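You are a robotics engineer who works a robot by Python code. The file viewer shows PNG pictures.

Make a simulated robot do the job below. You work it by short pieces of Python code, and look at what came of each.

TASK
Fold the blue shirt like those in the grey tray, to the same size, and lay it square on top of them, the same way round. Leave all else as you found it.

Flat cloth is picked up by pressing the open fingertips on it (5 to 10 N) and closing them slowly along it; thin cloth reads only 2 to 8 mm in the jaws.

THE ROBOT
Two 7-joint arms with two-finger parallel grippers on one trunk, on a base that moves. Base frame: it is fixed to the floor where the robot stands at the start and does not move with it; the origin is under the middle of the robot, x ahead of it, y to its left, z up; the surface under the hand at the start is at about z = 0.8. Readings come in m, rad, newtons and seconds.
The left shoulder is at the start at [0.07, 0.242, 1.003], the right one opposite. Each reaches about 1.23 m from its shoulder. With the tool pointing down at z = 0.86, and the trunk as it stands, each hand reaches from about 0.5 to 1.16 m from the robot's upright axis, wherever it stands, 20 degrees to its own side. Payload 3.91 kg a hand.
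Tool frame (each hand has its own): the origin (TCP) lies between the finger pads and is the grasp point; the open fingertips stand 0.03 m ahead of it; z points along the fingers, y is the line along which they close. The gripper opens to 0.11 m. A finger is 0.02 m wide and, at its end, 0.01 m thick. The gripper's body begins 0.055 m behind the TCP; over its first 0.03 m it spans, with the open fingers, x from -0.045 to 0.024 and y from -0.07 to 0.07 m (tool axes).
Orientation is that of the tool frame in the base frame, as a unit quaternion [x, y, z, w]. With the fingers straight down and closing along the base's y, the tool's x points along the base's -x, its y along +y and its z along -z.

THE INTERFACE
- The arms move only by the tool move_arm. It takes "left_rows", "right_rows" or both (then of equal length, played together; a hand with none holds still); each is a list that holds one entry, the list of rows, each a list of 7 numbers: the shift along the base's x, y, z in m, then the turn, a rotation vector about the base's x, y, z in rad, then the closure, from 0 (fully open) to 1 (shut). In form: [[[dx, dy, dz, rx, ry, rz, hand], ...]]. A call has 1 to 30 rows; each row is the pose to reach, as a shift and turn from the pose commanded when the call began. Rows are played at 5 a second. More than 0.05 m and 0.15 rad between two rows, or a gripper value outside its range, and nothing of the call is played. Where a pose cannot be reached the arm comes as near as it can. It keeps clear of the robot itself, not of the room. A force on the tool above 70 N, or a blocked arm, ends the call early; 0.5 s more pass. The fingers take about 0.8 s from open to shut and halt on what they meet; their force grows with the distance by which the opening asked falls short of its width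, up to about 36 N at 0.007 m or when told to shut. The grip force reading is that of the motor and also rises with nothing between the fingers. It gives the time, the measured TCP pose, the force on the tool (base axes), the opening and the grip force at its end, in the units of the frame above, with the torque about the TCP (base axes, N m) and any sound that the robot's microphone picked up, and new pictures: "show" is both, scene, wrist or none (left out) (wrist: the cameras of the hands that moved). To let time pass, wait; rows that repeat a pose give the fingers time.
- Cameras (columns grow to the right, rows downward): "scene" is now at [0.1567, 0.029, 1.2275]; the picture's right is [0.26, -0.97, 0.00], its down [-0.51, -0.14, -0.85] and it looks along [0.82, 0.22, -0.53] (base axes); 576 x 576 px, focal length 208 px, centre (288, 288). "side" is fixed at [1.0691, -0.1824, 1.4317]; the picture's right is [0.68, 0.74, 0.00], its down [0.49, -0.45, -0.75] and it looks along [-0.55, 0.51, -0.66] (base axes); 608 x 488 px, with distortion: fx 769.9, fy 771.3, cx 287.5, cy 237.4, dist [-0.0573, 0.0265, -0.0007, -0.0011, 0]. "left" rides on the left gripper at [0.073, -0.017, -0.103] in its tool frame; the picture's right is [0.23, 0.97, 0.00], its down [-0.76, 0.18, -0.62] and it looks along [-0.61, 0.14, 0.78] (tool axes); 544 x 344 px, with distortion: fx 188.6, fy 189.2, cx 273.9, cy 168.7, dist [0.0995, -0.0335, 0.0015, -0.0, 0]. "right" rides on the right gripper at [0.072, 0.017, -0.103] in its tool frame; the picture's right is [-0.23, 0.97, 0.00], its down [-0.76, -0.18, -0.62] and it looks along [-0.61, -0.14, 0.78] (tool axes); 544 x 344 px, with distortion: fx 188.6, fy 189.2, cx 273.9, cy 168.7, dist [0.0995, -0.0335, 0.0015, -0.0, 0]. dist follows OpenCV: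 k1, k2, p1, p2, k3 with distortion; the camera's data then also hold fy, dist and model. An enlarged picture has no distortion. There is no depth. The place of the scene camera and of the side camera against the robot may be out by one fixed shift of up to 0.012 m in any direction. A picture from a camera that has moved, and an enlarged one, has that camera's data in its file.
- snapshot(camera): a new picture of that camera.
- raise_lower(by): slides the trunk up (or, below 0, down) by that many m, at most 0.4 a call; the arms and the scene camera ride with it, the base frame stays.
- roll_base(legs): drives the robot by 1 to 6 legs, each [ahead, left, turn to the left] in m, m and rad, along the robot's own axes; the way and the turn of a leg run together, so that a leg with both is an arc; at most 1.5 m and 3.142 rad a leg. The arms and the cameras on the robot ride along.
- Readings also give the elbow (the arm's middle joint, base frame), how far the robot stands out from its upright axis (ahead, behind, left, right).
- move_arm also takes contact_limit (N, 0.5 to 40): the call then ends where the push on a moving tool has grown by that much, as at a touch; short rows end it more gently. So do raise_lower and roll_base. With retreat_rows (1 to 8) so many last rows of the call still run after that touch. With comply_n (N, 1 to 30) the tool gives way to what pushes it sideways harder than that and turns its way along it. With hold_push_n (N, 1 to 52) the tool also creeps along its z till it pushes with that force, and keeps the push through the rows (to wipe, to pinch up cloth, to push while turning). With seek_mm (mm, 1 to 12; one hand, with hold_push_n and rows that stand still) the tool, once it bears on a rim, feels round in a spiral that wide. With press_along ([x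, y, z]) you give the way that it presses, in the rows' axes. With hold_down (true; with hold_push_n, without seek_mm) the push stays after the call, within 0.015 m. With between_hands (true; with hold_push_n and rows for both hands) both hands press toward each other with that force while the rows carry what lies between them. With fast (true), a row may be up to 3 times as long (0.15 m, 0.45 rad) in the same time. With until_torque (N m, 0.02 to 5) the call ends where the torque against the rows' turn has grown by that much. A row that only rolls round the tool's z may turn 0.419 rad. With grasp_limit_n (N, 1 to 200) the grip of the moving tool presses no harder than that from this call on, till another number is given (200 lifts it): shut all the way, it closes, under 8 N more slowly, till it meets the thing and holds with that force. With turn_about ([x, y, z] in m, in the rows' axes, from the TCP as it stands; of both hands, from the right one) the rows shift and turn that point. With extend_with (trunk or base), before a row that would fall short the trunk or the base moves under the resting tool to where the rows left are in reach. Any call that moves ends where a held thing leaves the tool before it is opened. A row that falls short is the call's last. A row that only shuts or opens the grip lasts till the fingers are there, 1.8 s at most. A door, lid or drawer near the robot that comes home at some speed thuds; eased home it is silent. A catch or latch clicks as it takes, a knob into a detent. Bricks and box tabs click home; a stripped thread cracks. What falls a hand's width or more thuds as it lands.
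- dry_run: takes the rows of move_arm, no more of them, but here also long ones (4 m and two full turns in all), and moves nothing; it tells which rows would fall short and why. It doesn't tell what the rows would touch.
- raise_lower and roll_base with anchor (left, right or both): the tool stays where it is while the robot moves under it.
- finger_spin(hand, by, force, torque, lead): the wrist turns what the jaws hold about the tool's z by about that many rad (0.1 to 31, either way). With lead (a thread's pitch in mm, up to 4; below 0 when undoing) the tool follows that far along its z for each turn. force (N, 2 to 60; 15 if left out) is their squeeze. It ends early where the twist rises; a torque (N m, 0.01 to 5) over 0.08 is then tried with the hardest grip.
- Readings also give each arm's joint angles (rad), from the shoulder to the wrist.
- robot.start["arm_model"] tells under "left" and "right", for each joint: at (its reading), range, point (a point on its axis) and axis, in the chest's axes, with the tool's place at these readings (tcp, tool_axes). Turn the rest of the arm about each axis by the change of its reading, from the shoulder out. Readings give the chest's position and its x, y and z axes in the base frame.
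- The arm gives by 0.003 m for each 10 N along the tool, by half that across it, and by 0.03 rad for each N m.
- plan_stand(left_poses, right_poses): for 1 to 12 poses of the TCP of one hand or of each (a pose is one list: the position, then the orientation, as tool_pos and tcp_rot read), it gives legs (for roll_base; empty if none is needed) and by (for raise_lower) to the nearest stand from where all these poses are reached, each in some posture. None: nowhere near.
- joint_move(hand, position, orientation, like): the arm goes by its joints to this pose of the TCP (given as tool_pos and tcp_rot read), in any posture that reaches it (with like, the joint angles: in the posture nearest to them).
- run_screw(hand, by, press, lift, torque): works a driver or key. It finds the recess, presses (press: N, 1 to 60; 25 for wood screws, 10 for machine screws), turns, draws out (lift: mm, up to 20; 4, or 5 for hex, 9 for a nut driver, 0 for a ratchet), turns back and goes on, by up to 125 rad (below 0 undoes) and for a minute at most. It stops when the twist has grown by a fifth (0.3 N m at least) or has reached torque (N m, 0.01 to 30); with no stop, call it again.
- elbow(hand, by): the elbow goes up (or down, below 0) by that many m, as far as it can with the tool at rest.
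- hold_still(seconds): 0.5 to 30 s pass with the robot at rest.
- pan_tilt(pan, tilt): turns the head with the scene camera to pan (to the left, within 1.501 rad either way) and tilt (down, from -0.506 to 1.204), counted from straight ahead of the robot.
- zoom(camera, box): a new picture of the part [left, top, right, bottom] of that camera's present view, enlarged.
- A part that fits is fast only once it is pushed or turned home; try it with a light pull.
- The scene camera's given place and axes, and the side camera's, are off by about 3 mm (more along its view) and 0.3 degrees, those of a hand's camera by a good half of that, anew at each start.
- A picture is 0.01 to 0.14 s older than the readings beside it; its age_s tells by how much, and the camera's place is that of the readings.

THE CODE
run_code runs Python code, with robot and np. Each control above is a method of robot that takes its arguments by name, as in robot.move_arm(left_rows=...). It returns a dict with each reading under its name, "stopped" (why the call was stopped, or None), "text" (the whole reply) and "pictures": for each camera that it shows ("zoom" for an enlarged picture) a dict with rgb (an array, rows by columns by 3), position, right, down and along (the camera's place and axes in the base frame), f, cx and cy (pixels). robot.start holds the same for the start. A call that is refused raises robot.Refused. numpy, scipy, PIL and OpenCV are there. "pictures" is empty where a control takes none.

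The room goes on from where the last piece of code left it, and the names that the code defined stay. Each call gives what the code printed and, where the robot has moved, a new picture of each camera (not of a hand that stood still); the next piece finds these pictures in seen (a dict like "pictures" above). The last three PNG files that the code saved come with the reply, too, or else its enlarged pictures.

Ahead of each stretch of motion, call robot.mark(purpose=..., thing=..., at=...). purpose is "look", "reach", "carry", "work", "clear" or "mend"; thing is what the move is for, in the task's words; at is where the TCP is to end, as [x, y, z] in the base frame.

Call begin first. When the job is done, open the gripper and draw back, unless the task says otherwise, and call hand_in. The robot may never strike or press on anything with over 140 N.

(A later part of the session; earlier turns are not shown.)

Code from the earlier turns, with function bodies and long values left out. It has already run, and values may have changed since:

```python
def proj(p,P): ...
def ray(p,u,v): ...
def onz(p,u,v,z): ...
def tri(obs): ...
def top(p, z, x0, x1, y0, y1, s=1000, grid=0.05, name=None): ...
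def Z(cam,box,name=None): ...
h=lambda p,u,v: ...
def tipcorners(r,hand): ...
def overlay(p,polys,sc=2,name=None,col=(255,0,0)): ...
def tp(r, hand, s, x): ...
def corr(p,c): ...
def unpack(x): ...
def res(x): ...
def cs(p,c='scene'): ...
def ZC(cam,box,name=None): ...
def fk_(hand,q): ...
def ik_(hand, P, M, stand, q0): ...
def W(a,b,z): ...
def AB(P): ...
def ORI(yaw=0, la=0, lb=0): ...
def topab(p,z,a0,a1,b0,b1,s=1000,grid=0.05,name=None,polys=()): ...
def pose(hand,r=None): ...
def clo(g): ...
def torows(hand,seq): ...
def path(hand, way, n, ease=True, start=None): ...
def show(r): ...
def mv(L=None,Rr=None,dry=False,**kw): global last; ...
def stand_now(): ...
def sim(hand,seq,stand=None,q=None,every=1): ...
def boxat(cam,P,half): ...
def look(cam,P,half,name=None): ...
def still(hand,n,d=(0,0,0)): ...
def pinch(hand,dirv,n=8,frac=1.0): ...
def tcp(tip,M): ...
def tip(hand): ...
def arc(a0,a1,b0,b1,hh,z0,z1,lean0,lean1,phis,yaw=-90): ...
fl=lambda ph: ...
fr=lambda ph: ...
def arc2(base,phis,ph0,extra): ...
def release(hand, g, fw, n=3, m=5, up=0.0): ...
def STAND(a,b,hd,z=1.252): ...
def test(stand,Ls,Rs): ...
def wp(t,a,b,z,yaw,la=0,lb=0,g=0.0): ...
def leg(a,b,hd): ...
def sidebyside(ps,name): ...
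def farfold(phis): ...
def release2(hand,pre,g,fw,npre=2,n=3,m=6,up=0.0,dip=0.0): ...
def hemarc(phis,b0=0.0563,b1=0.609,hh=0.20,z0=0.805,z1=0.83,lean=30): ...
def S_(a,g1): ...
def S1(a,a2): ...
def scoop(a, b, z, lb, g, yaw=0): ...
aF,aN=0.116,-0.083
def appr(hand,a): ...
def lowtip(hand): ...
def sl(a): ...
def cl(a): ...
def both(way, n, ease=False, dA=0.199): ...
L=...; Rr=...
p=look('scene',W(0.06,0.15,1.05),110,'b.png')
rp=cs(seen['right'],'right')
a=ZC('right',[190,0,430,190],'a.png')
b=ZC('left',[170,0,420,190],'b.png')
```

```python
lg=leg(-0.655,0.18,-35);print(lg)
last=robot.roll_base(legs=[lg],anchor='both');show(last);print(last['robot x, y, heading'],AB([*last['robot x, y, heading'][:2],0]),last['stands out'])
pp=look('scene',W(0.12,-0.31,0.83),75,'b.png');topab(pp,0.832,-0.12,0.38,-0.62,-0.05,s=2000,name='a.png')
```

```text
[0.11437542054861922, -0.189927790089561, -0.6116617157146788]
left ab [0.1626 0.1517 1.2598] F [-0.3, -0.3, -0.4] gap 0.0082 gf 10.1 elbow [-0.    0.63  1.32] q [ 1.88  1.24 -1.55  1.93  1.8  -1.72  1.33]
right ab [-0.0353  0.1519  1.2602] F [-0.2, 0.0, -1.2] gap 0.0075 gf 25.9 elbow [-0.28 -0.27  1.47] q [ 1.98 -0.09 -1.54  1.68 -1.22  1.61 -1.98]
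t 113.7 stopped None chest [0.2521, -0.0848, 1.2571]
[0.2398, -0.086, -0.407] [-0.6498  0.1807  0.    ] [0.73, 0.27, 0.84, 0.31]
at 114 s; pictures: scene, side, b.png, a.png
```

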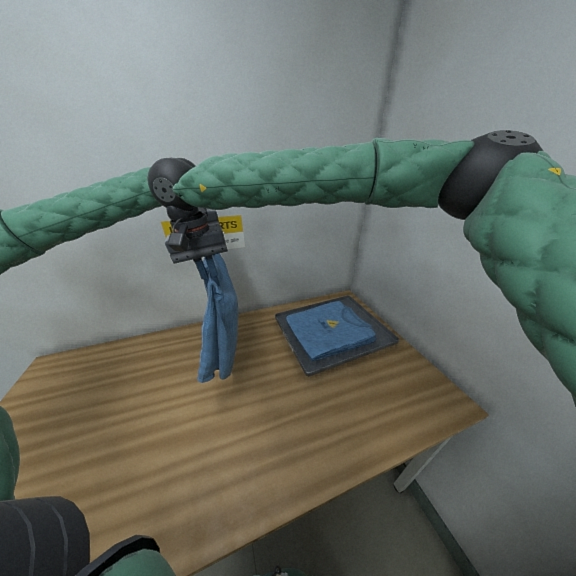

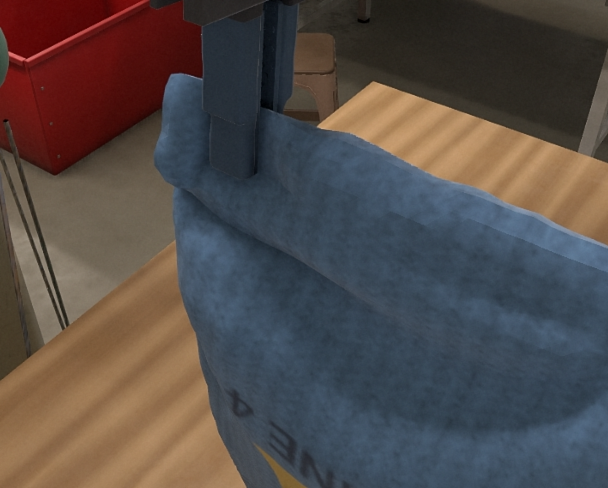

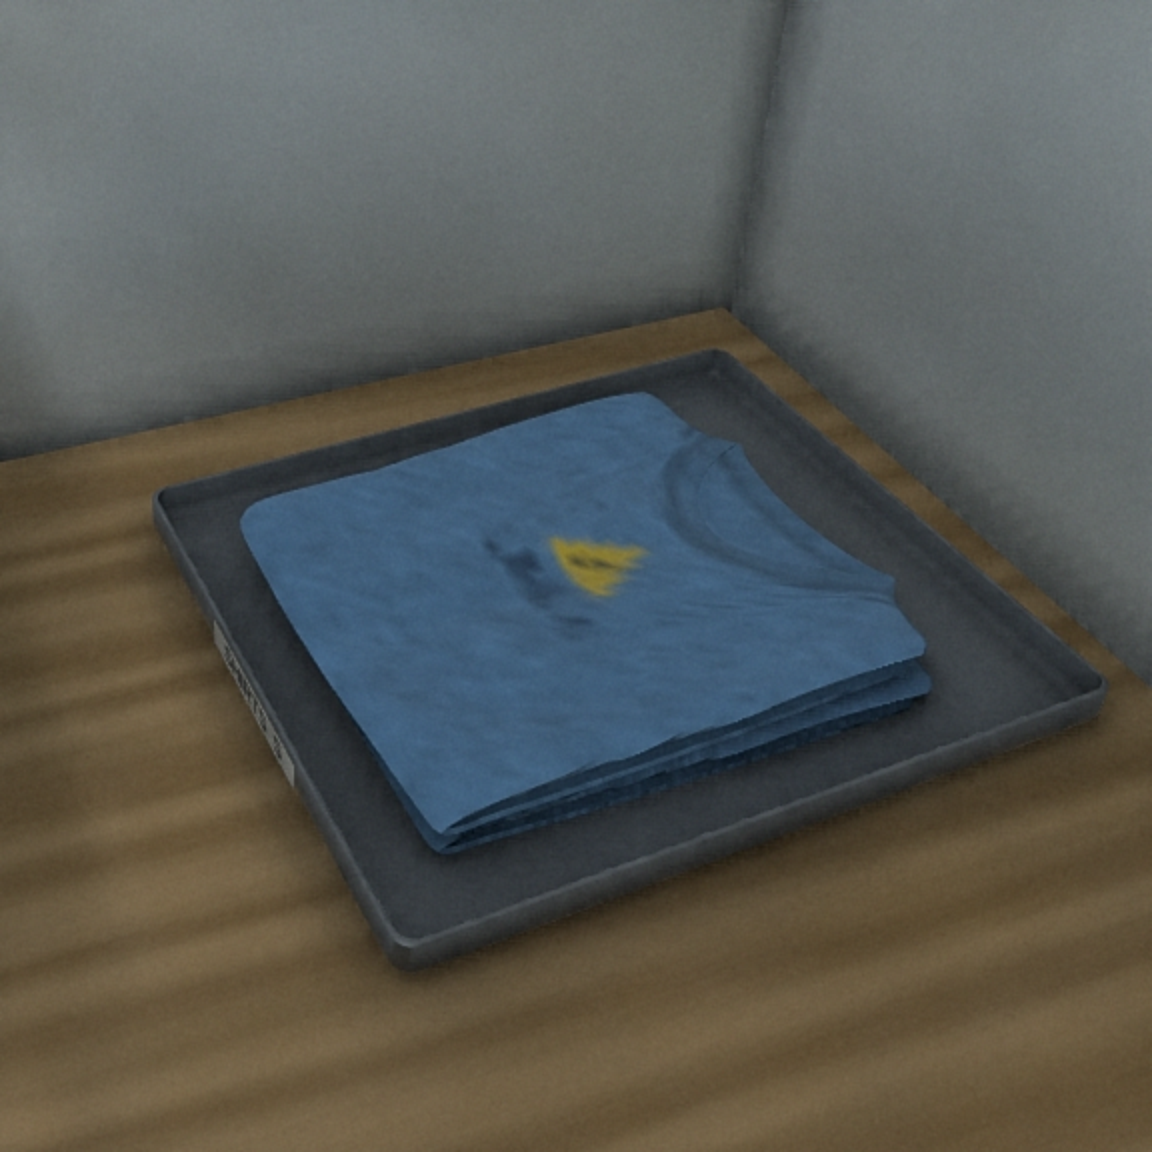

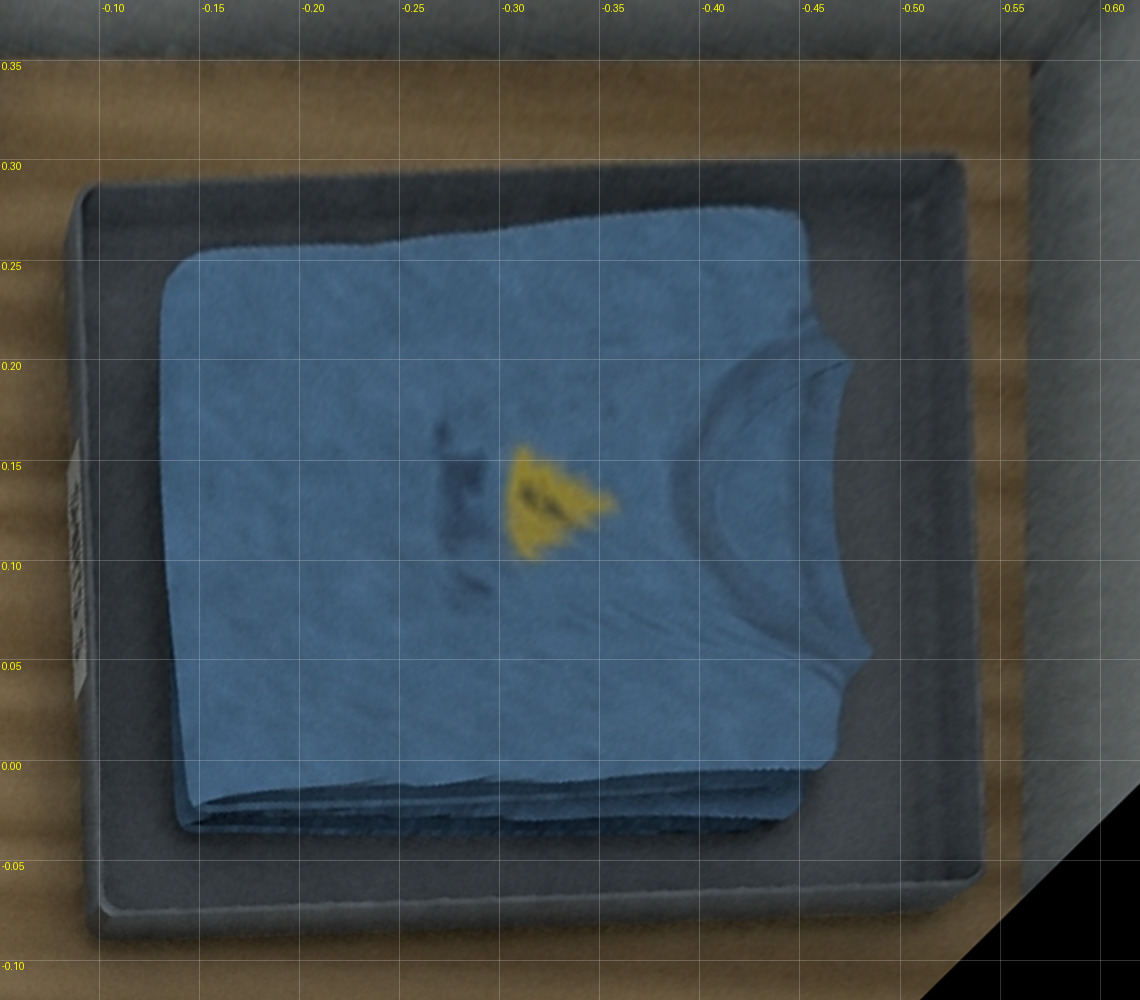

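```python
p0=look('scene',W(0.06,0.15,1.05),85,'a.png')
L,Rr=both([(0.45,0.005,-0.14,1.225,20),(1,0.030,-0.42,1.20,36)],24,ease=True,dA=0.203)
mv(L,Rr,dry=True);sim('right',Rr,every=8);sim('left',L,every=8)
r=mv(L,Rr,show='none')
p=look('scene',W(0.13,-0.42,1.0),80,'b.png')
```

```text
left_rows max step 0.031 0.028
right_rows max step 0.031 0.028
every row is in reach
right [-0.007 -0.035  1.257] err 0.0 q [ 1.97  0.11 -1.66  1.69 -1.33  1.7  -2.22] elbow [-0.33 -0.36  1.47]
right [ 0.02  -0.269  1.243] err 0.0 q [ 1.98  0.31 -1.83  1.62 -1.57  1.72 -2.53] elbow [-0.4  -0.44  1.46]
right [ 0.03  -0.402  1.224] err 0.0001 q [ 1.98  0.38 -1.94  1.53 -1.74  1.67 -2.68] elbow [-0.43 -0.47  1.45]
left [ 0.195 -0.035  1.257] err 0.0 q [ 1.8   0.95 -1.55  1.7   1.79 -1.5   1.38] elbow [0.07 0.49 1.34]
left [ 0.223 -0.269  1.243] err 0.0 q [ 1.71  0.59 -1.51  1.33  1.76 -1.26  1.36] elbow [0.09 0.29 1.33]
left [ 0.233 -0.402  1.224] err 0.0001 q [ 1.64  0.37 -1.47  1.05  1.75 -1.11  1.27] elbow [0.07 0.18 1.31]
left ab [ 0.2313 -0.4051  1.2237] F [-0.7, 0.0, 0.2] gap 0.0081 gf 9.6 elbow [0.06 0.19 1.31] q [ 1.67  0.4  -1.48  1.11  1.74 -1.11  1.31]
right ab [ 0.0294 -0.4047  1.224 ] F [0.3, 0.1, -1.2] gap 0.0074 gf 25.6 elbow [-0.44 -0.47  1.46] q [ 2.    0.38 -1.93  1.56 -1.73  1.68 -2.67]
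t 120.6 stopped None chest [0.2539, -0.0933, 1.2564]
["left joints allow a turn about the tool's z of: [4.189, -1.745]", "right joints allow a turn about the tool's z of: [5.76, -0.175]"]
at 121 s; pictures: scene, right, left, side, a.png, b.png
```

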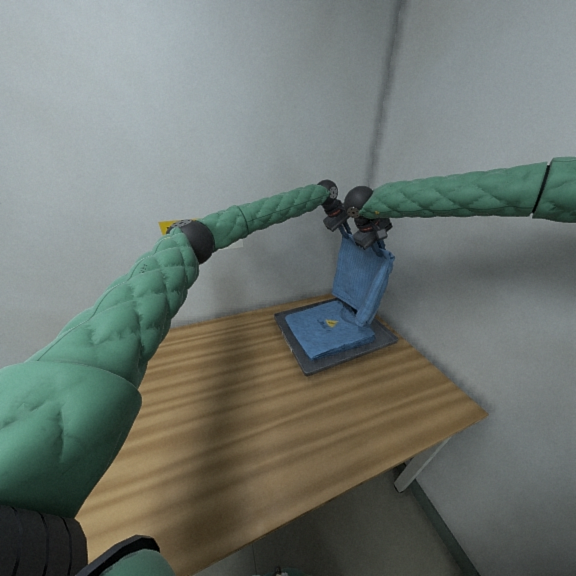

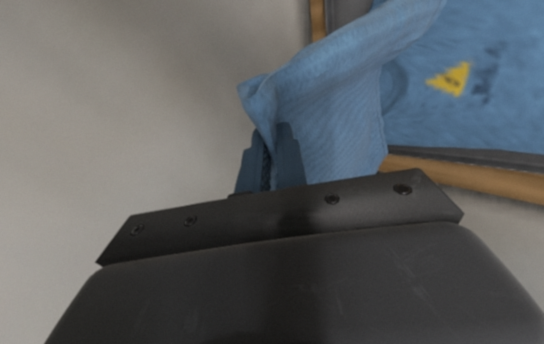

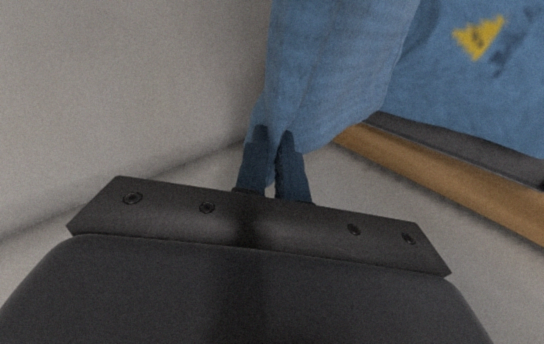

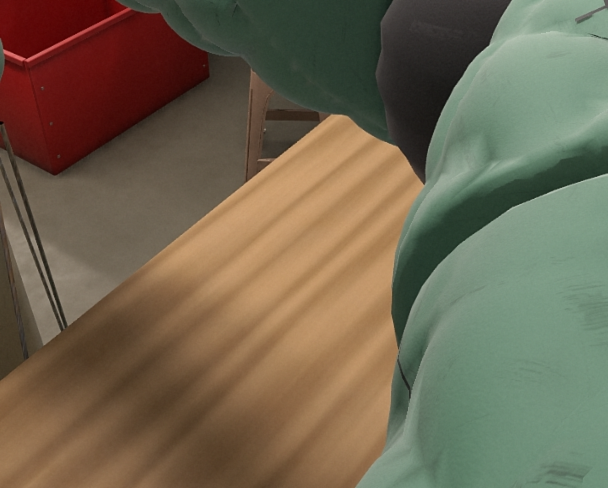

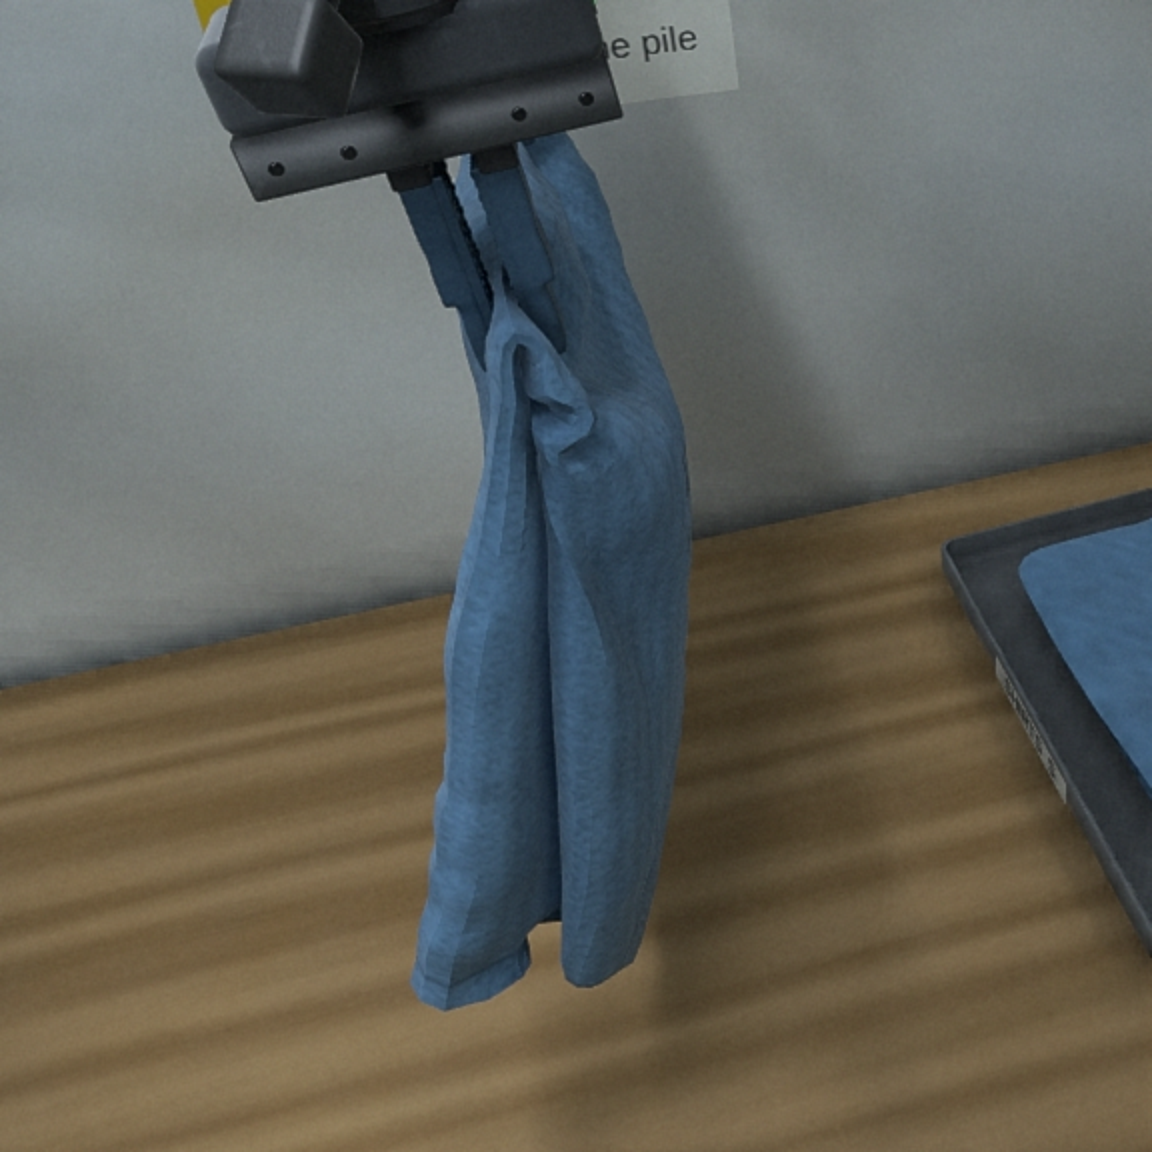

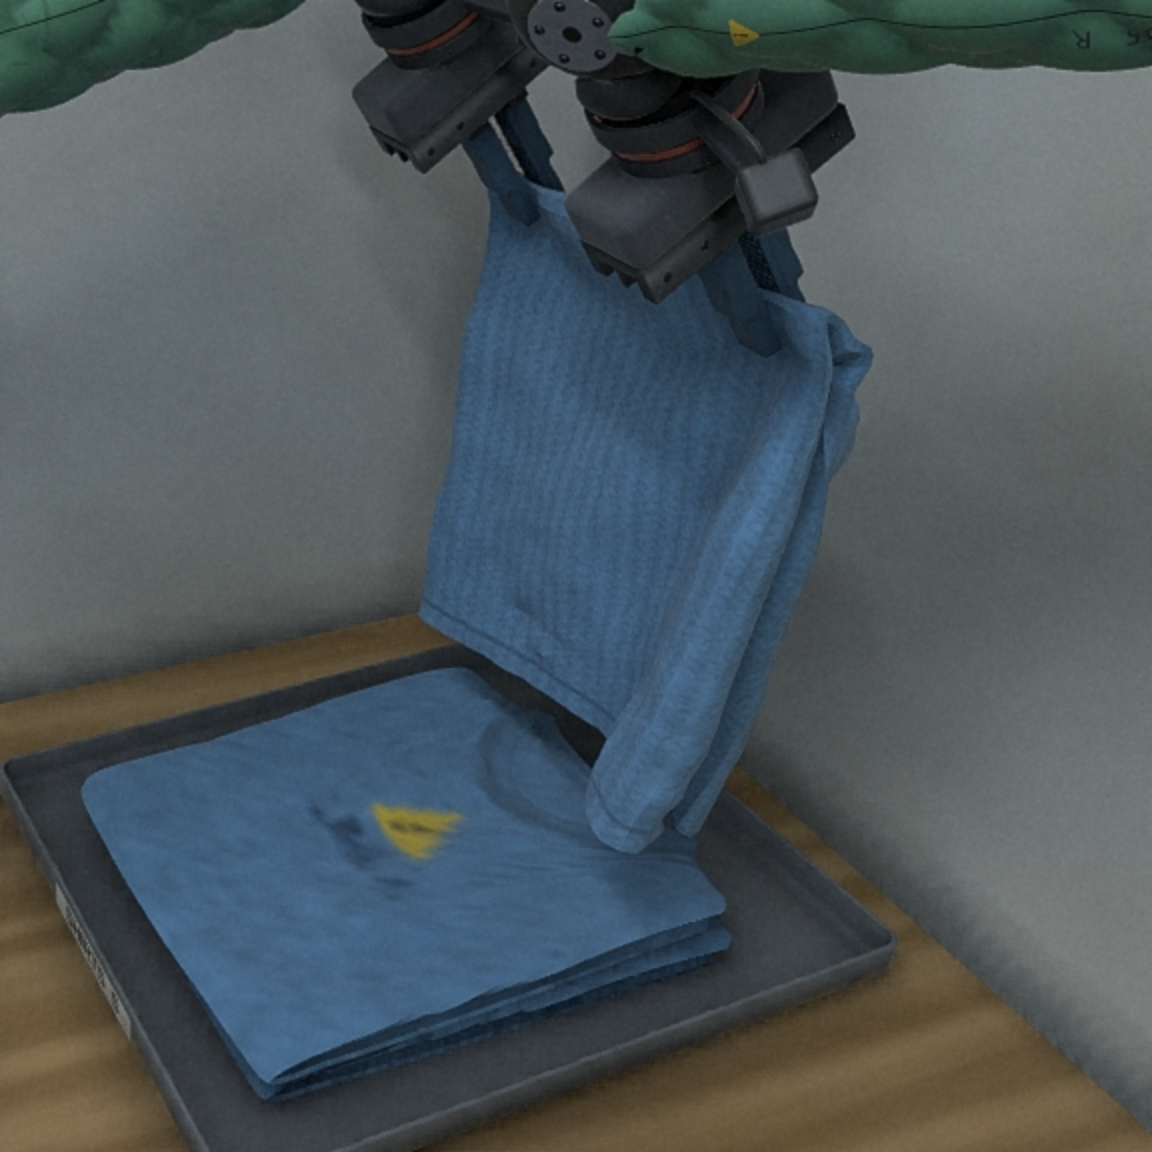

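```python
def both2(way,n,ease=False,dA=0.203,db=0.007):
    L=path('left',[wp(t,a+dA,b+db,z,0,0,lb,0) for t,a,b,z,lb in way],n,ease)
    Rr=path('right',[wp(t,a,b,z,0,0,lb,0) for t,a,b,z,lb in way],n,ease)
    return L,Rr
L,Rr=both2([(0.3,0.034,-0.505,1.175,42),(0.45,0.035,-0.52,1.135,43),(0.6,0.034,-0.505,1.105,43),(0.8,0.032,-0.45,1.083,44),(1,0.030,-0.395,1.058,45)],22)
mv(L,Rr,dry=True);sim('right',Rr,every=5)
r=mv(L,Rr,show='none')
p=look('scene',W(0.13,-0.40,0.93),65,'b.png')
```

```text
left_rows max step 0.015 0.022
right_rows max step 0.017 0.022
every row is in reach
right [ 0.033 -0.472  1.207] err 0.0001 q [ 1.97  0.4  -2.    1.49 -1.84  1.63 -2.73] elbow [-0.44 -0.48  1.44]
right [ 0.035 -0.5    1.156] err 0.0001 q [ 1.92  0.4  -2.05  1.47 -1.9   1.58 -2.72] elbow [-0.43 -0.49  1.42]
right [ 0.033 -0.466  1.117] err 0.0001 q [ 1.89  0.38 -2.06  1.52 -1.92  1.59 -2.63] elbow [-0.42 -0.49  1.4 ]
right [ 0.031 -0.399  1.091] err 0.0001 q [ 1.87  0.32 -2.06  1.58 -1.92  1.64 -2.51] elbow [-0.39 -0.47  1.4 ]
right [ 0.03  -0.374  1.079] err 0.0001 q [ 1.86  0.29 -2.06  1.6  -1.92  1.66 -2.47] elbow [-0.38 -0.46  1.39]
left ab [ 0.2329 -0.3663  1.0792] F [-0.7, -0.1, 0.0] gap 0.0081 gf 10.0 elbow [0.08 0.26 1.22] q [ 1.47  0.53 -1.46  1.29  1.66 -0.83  1.29]
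right ab [ 0.0295 -0.3732  1.0786] F [0.2, 0.0, -1.0] gap 0.0074 gf 25.3 elbow [-0.39 -0.46  1.4 ] q [ 1.87  0.3  -2.04  1.62 -1.92  1.66 -2.46]
t 126.3 stopped None chest [0.2541, -0.0923, 1.2576]
["left joints allow a turn about the tool's z of: [4.189, -1.745]", "right joints allow a turn about the tool's z of: [5.585, -0.524]"]
at 127 s; pictures: scene, right, left, side, b.png
```

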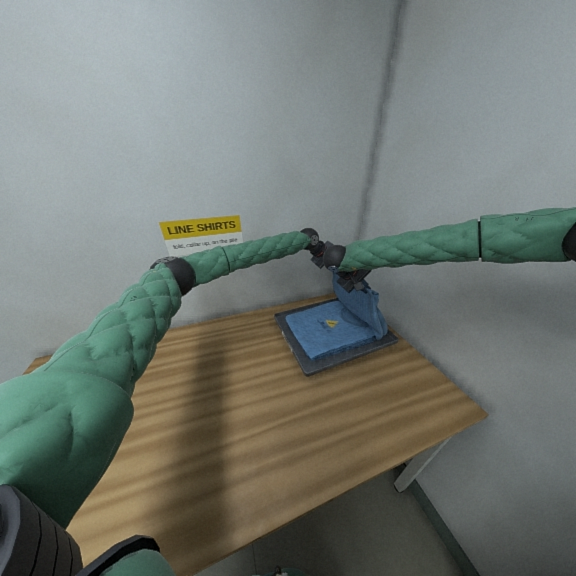

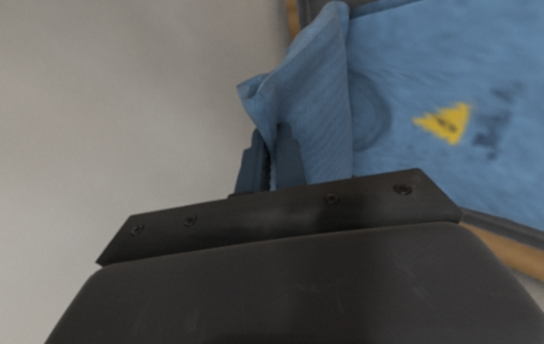

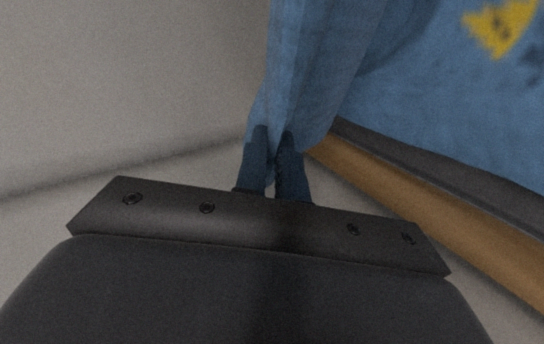

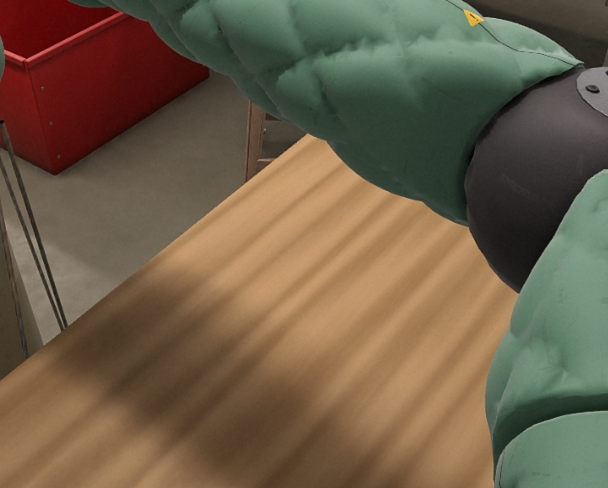

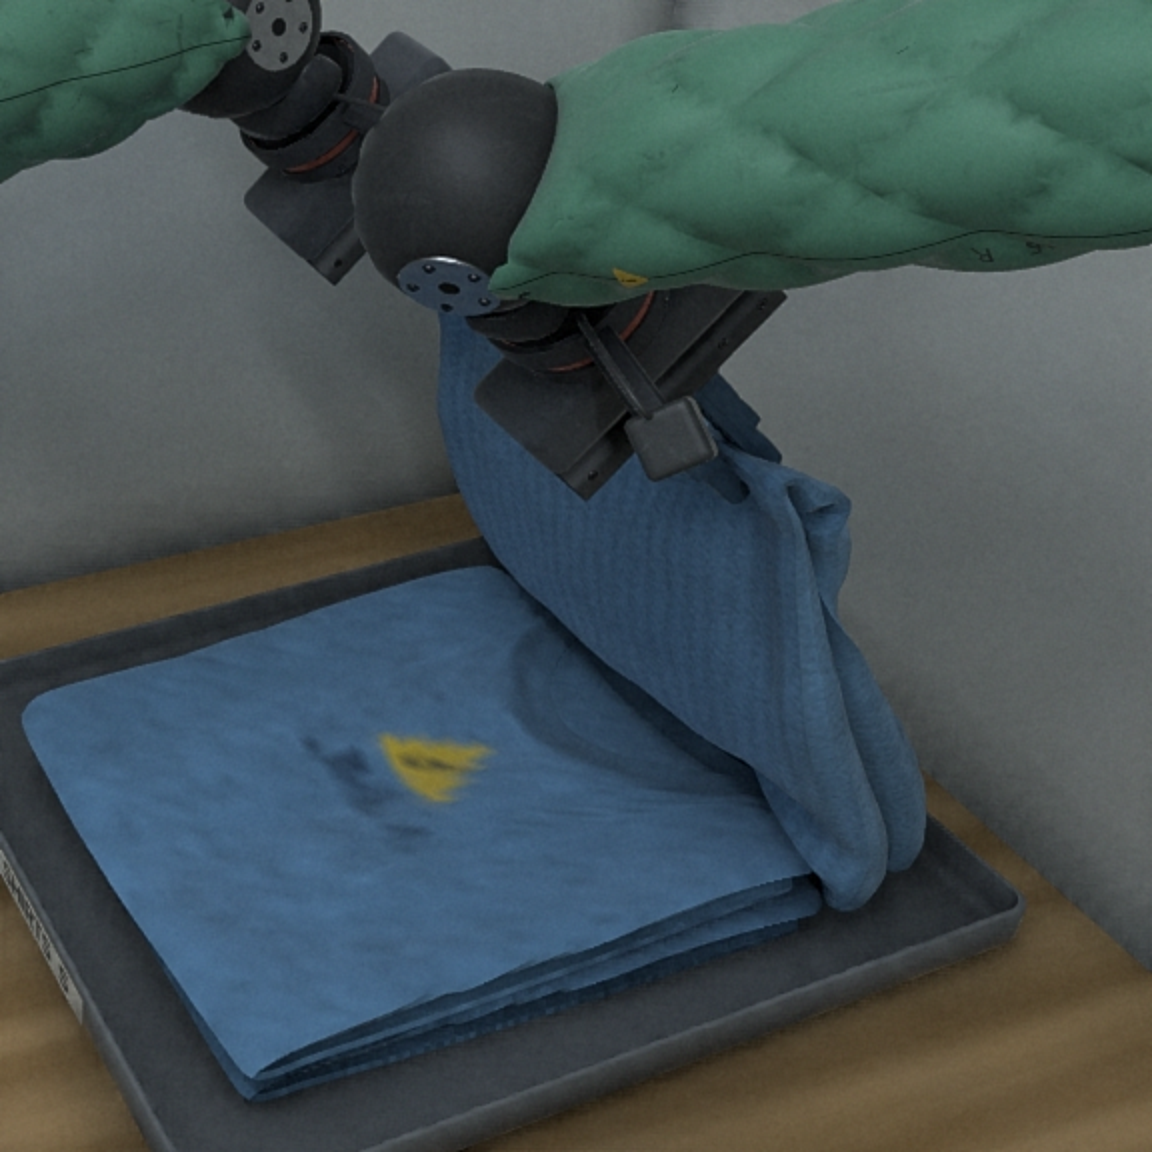

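```python
L,Rr=both2([(0.35,0.028,-0.335,1.035,46),(0.7,0.024,-0.275,0.985,47),(1,0.021,-0.228,0.925,48)],14)
mv(L,Rr,dry=True)
r=mv(L,Rr,show='none')
p=look('scene',W(0.13,-0.34,0.87),62,'b.png');a=ZC('left',[100,0,460,220]);b=ZC('right',[100,0,460,220]);sidebyside([a,b],'a.png')
```

```text
left_rows max step 0.019 0.004
right_rows max step 0.019 0.005
every row is in reach
left ab [ 0.2243 -0.1988  0.946 ] F [-0.5, -0.7, -0.1] gap 0.0081 gf 9.5 elbow [0.07 0.42 1.15] q [ 1.29  0.83 -1.49  1.56  1.65 -0.64  1.21]
right ab [ 0.0204 -0.2064  0.9457] F [0.5, -0.1, -0.9] gap 0.0074 gf 24.5 elbow [-0.3  -0.38  1.32] q [ 1.72  0.07 -2.09  1.64 -1.95  1.75 -2.16]
t 130.1 stopped None chest [0.2537, -0.0893, 1.2569]
["left joints allow a turn about the tool's z of: [4.189, -2.443]", "right joints allow a turn about the tool's z of: [5.236, -0.873]"]
at 131 s; pictures: scene, right, left, side, b.png, a.png
```

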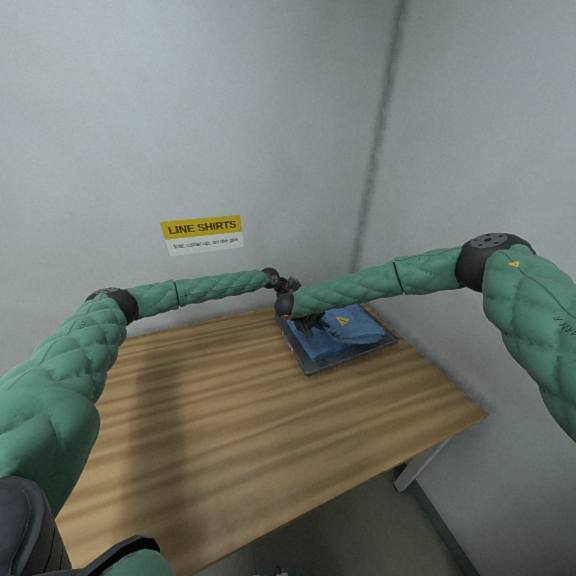

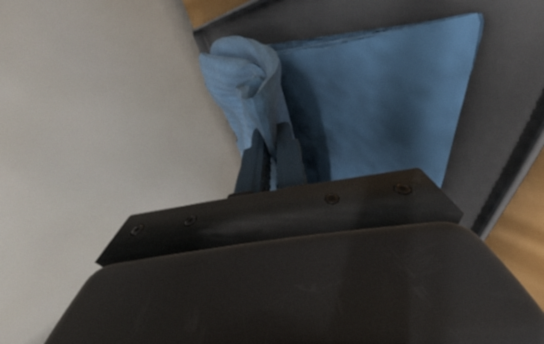

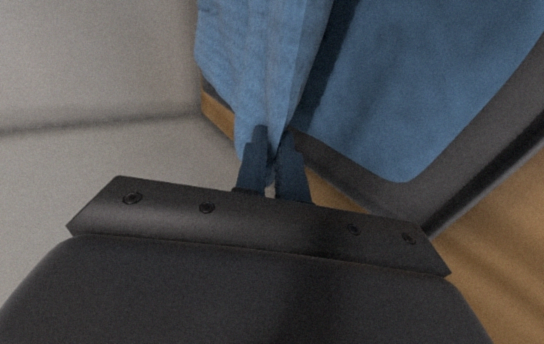

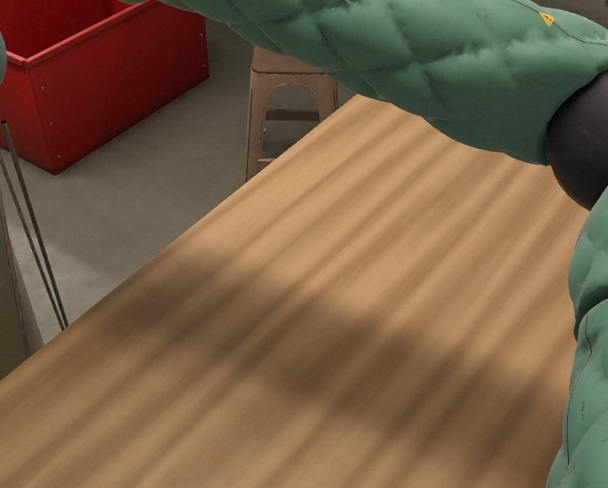

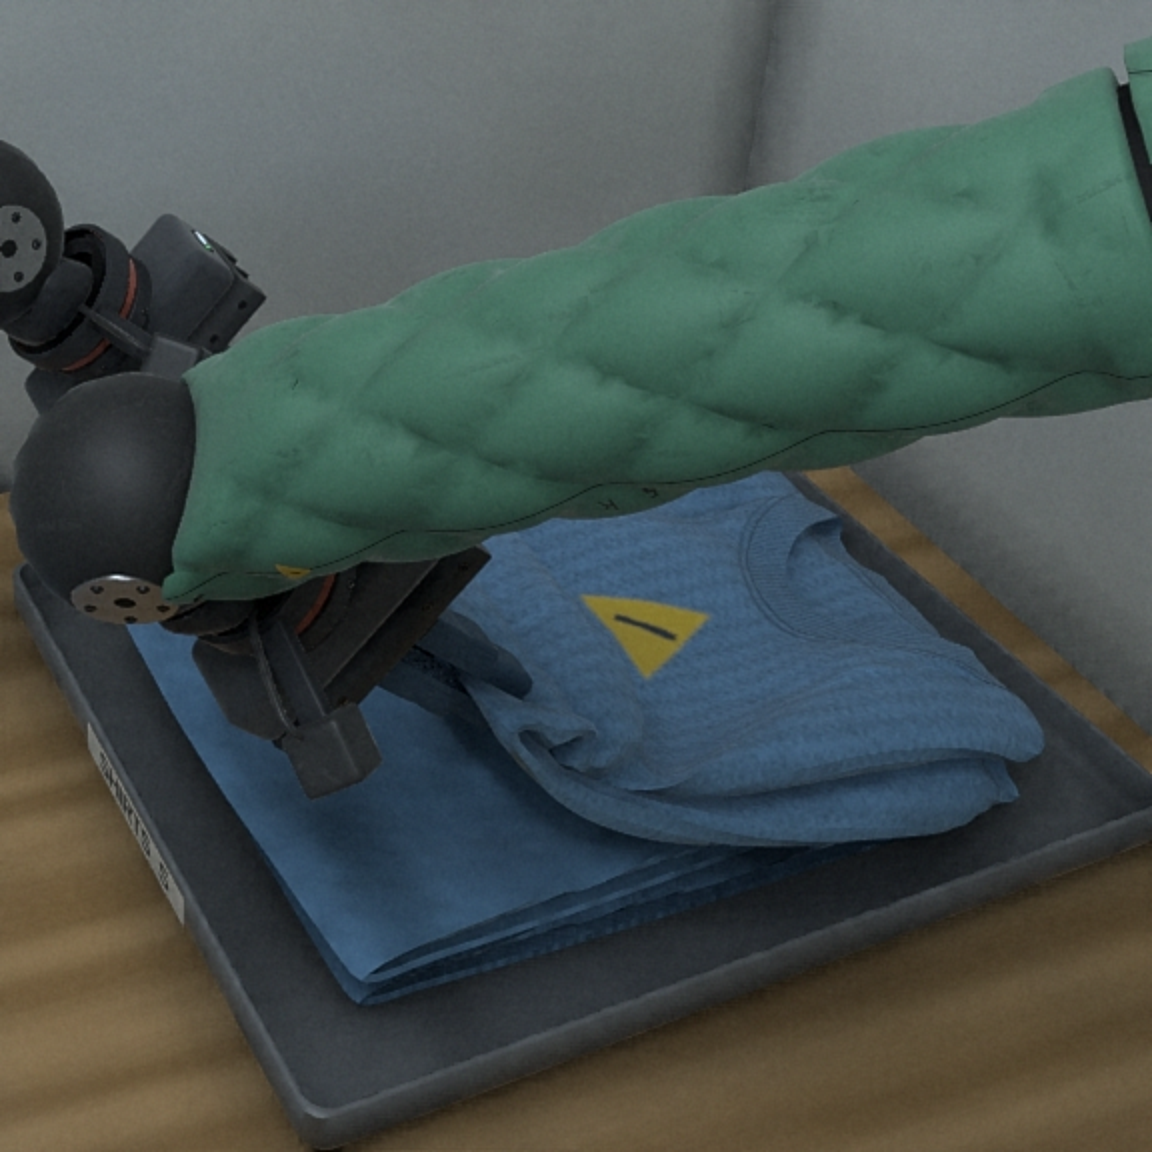

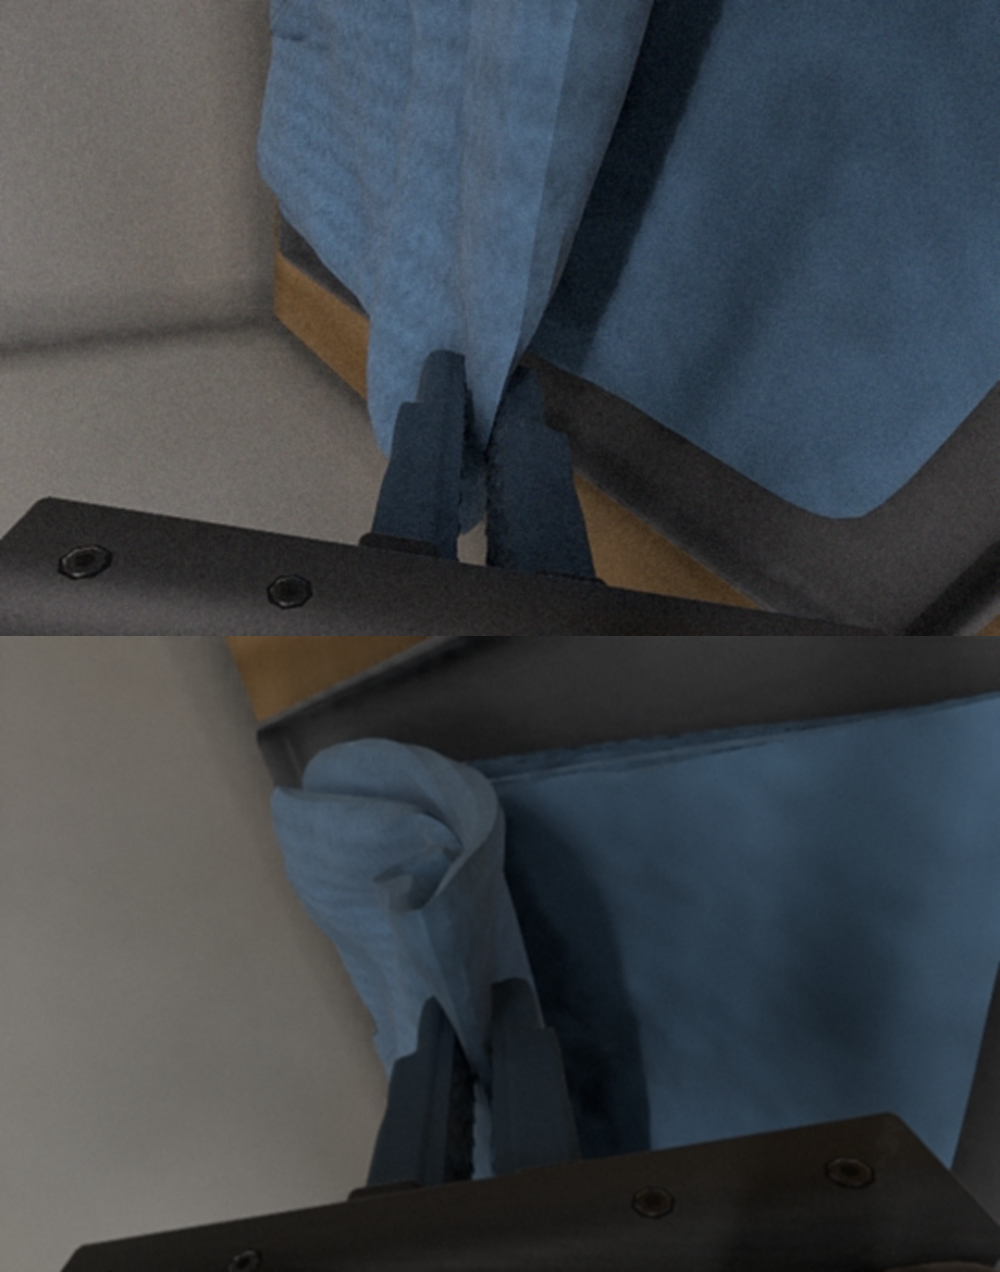

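```python
PILE=[(-0.023,-0.147),(-0.004,-0.463),(0.04,-0.468),(0.057,-0.492),(0.13,-0.47),(0.202,-0.481),(0.222,-0.458),(0.273,-0.452),(0.277,-0.41),(0.257,-0.15),(0.24,-0.133),(0.13,-0.132),(-0.023,-0.147)]
topab(p,0.853,-0.12,0.38,-0.62,-0.05,s=2000,name='a.png',polys=[PILE])
for k,uv,zs in [('hem corner',(1017,797),(0.825,0.835,0.845)),('hem edge',(930,835),(0.825,0.835,0.845)),('shoulder',(1043,750),(0.845,0.855,0.865)),('collar far',(838,517),(0.845,0.855,0.865)),('collar near',(968,648),(0.845,0.855,0.865))]:
    print(k,[AB(onz(*h(p,*uv),z)).round(3) for z in zs])
hb=lambda u,v:(b,u*0.544,(v-636)*0.544)
print(AB(tri([h(p,1043,750),hb(273,792)])[0]),AB(tri([h(p,1017,797),hb(303,770)])[0]))
print(AB(onz(*hb(360,739),0.84)),AB(onz(*hb(600,765),0.83)),AB(onz(*hb(990,694),0.83)))
```

```text
hem corner [array([-0.03 , -0.48 ,  0.825]), array([-0.037, -0.471,  0.835]), array([-0.044, -0.462,  0.845])]
hem edge [array([-0.035, -0.427,  0.825]), array([-0.042, -0.419,  0.835]), array([-0.049, -0.41 ,  0.845])]
shoulder [array([-0.024, -0.494,  0.845]), array([-0.031, -0.485,  0.855]), array([-0.039, -0.475,  0.865])]
collar far [array([ 0.155, -0.516,  0.845]), array([ 0.145, -0.506,  0.855]), array([ 0.135, -0.496,  0.865])]
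collar near [array([ 0.045, -0.51 ,  0.845]), array([ 0.037, -0.5  ,  0.855]), array([ 0.028, -0.49 ,  0.865])]
[-0.0252 -0.4915  0.8497] [-0.032  -0.4758  0.8328]
[-0.0393 -0.394   0.84  ] [-0.0171 -0.2614  0.83  ] [-0.0231 -0.1575  0.83  ]
at 131 s; pictures: a.png
```

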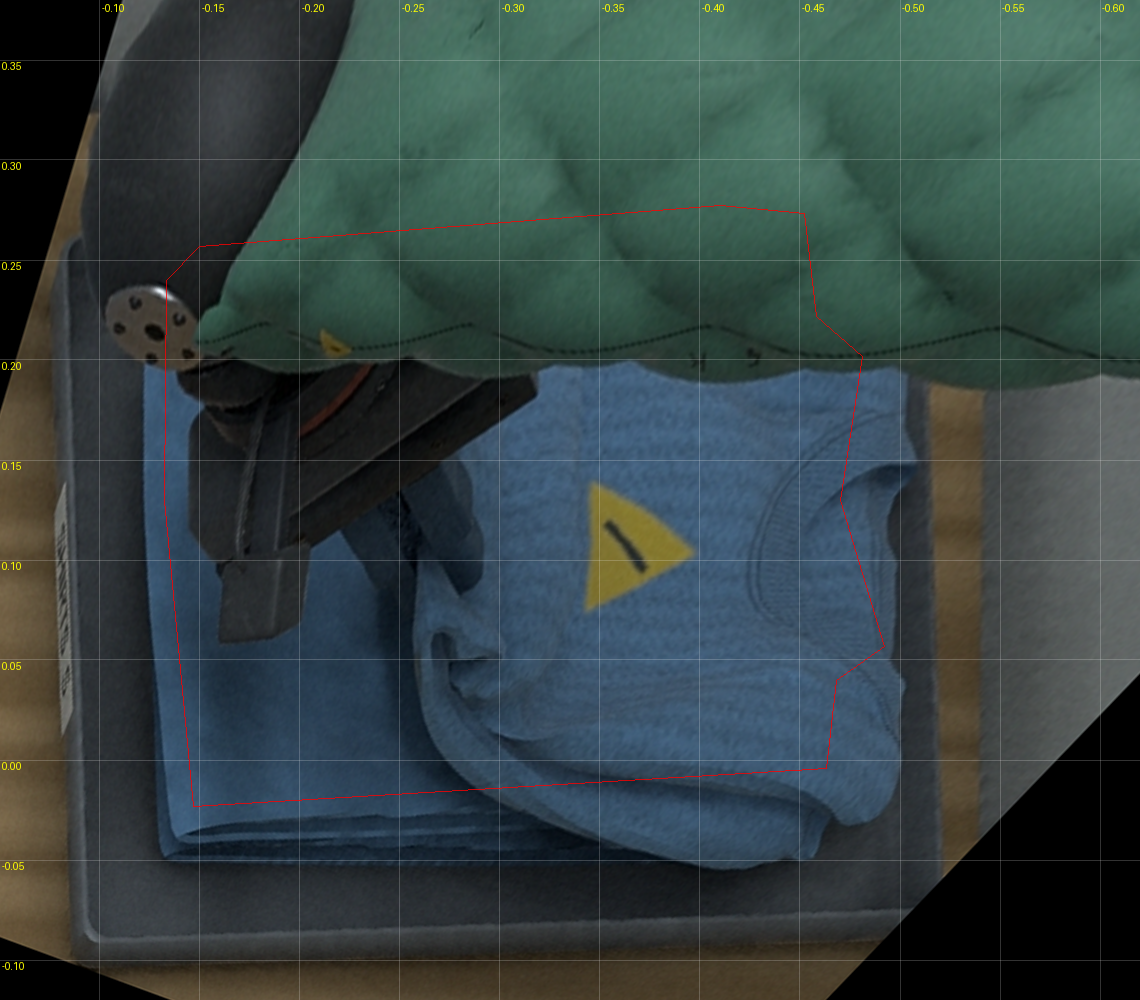

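```python
a2=ZC('left',[170,0,350,170]);overlay(a2,[[W(x,y,0.835) for x,y in PILE],[W(x,y,0.85) for x,y in [(0.25,-0.3),(0.25,-0.48),(0.2,-0.48),(0.2,-0.3)]]],2,'a.png')
ha=lambda u,v:(a,u*0.544,v*0.544)
for uv in[(258,155),(272,190),(290,222),(330,278),(368,315),(270,35)]:
    print(uv,[AB(onz(*ha(*uv),z)).round(3) for z in(0.845,0.86,0.875)])
```

```text
(258, 155) [array([ 0.242, -0.524,  0.845]), array([ 0.235, -0.492,  0.86 ]), array([ 0.227, -0.46 ,  0.875])]
(272, 190) [array([ 0.257, -0.505,  0.845]), array([ 0.249, -0.474,  0.86 ]), array([ 0.24 , -0.443,  0.875])]
(290, 222) [array([ 0.269, -0.481,  0.845]), array([ 0.259, -0.452,  0.86 ]), array([ 0.25 , -0.423,  0.875])]
(330, 278) [array([ 0.284, -0.43 ,  0.845]), array([ 0.273, -0.405,  0.86 ]), array([ 0.262, -0.381,  0.875])]
(368, 315) [array([ 0.289, -0.387,  0.845]), array([ 0.277, -0.366,  0.86 ]), array([ 0.266, -0.345,  0.875])]
(270, 35) [array([ 0.177, -0.507,  0.845]), array([ 0.175, -0.476,  0.86 ]), array([ 0.173, -0.445,  0.875])]
at 131 s; pictures: a.png
```

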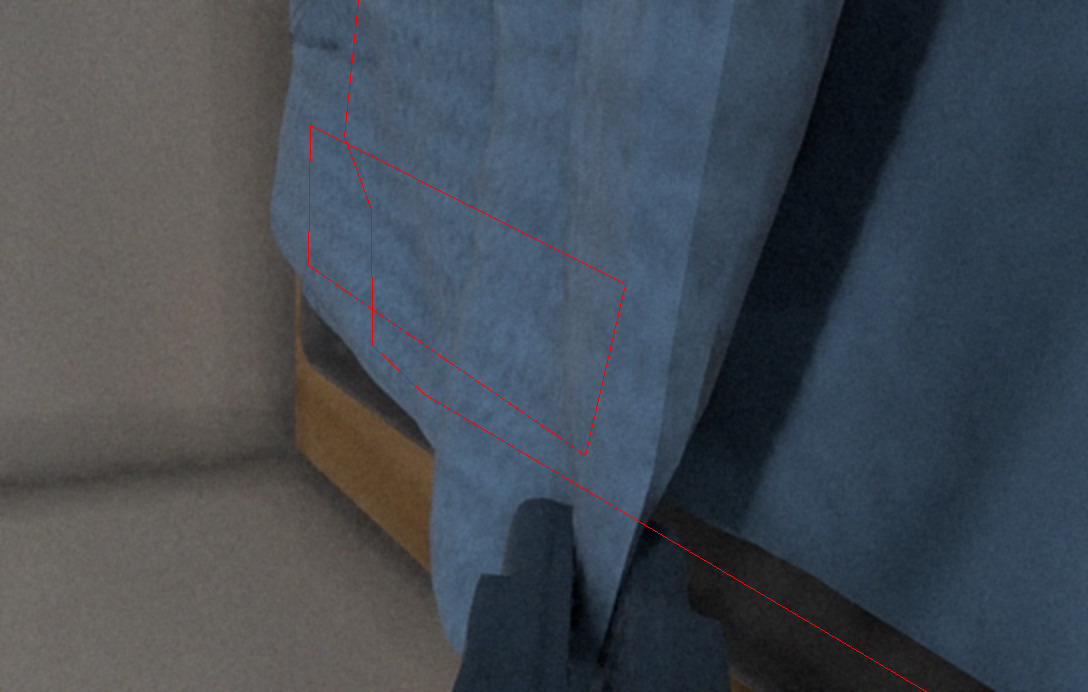

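```python
L=path('left',[wp(0.45,0.247,-0.178,0.912,0,0,48,0),wp(0.75,0.238,-0.158,0.88,0,0,49,0),wp(1,0.226,-0.157,0.854,0,0,50,0)],13,False)
Rr=path('right',[wp(0.45,0.045,-0.203,0.912,0,0,48,0),wp(0.75,0.036,-0.176,0.88,0,0,49,0),wp(1,0.023,-0.168,0.854,0,0,50,0)],13,False)
mv(L,Rr,dry=True)
r=mv(L,Rr,show='none')
p=look('scene',W(0.13,-0.31,0.85),62,'b.png');topab(p,0.853,-0.12,0.38,-0.62,-0.05,s=2000,name='c.png',polys=[PILE])
a=ZC('left',[100,0,460,220]);b=ZC('right',[100,0,460,220]);sidebyside([a,b],'a.png')
```

```text
left_rows max step 0.011 0.006
right_rows max step 0.013 0.006
every row is in reach
left ab [ 0.2263 -0.1344  0.8727] F [-0.3, 0.3, 1.0] gap 0.0082 gf 9.9 elbow [0.05 0.47 1.12] q [ 1.16  0.91 -1.46  1.58  1.7  -0.54  1.05]
right ab [ 0.0237 -0.1441  0.8739] F [1.5, -0.6, 0.0] gap 0.0075 gf 25.7 elbow [-0.26 -0.32  1.27] q [ 1.62 -0.05 -2.13  1.57 -1.98  1.76 -2.08]
t 134.5 stopped None chest [0.2537, -0.0877, 1.2575]
["left joints allow a turn about the tool's z of: [4.014, -2.618]", "right joints allow a turn about the tool's z of: [5.236, -0.873]"]
at 135 s; pictures: scene, right, left, side, b.png, c.png, a.png
```

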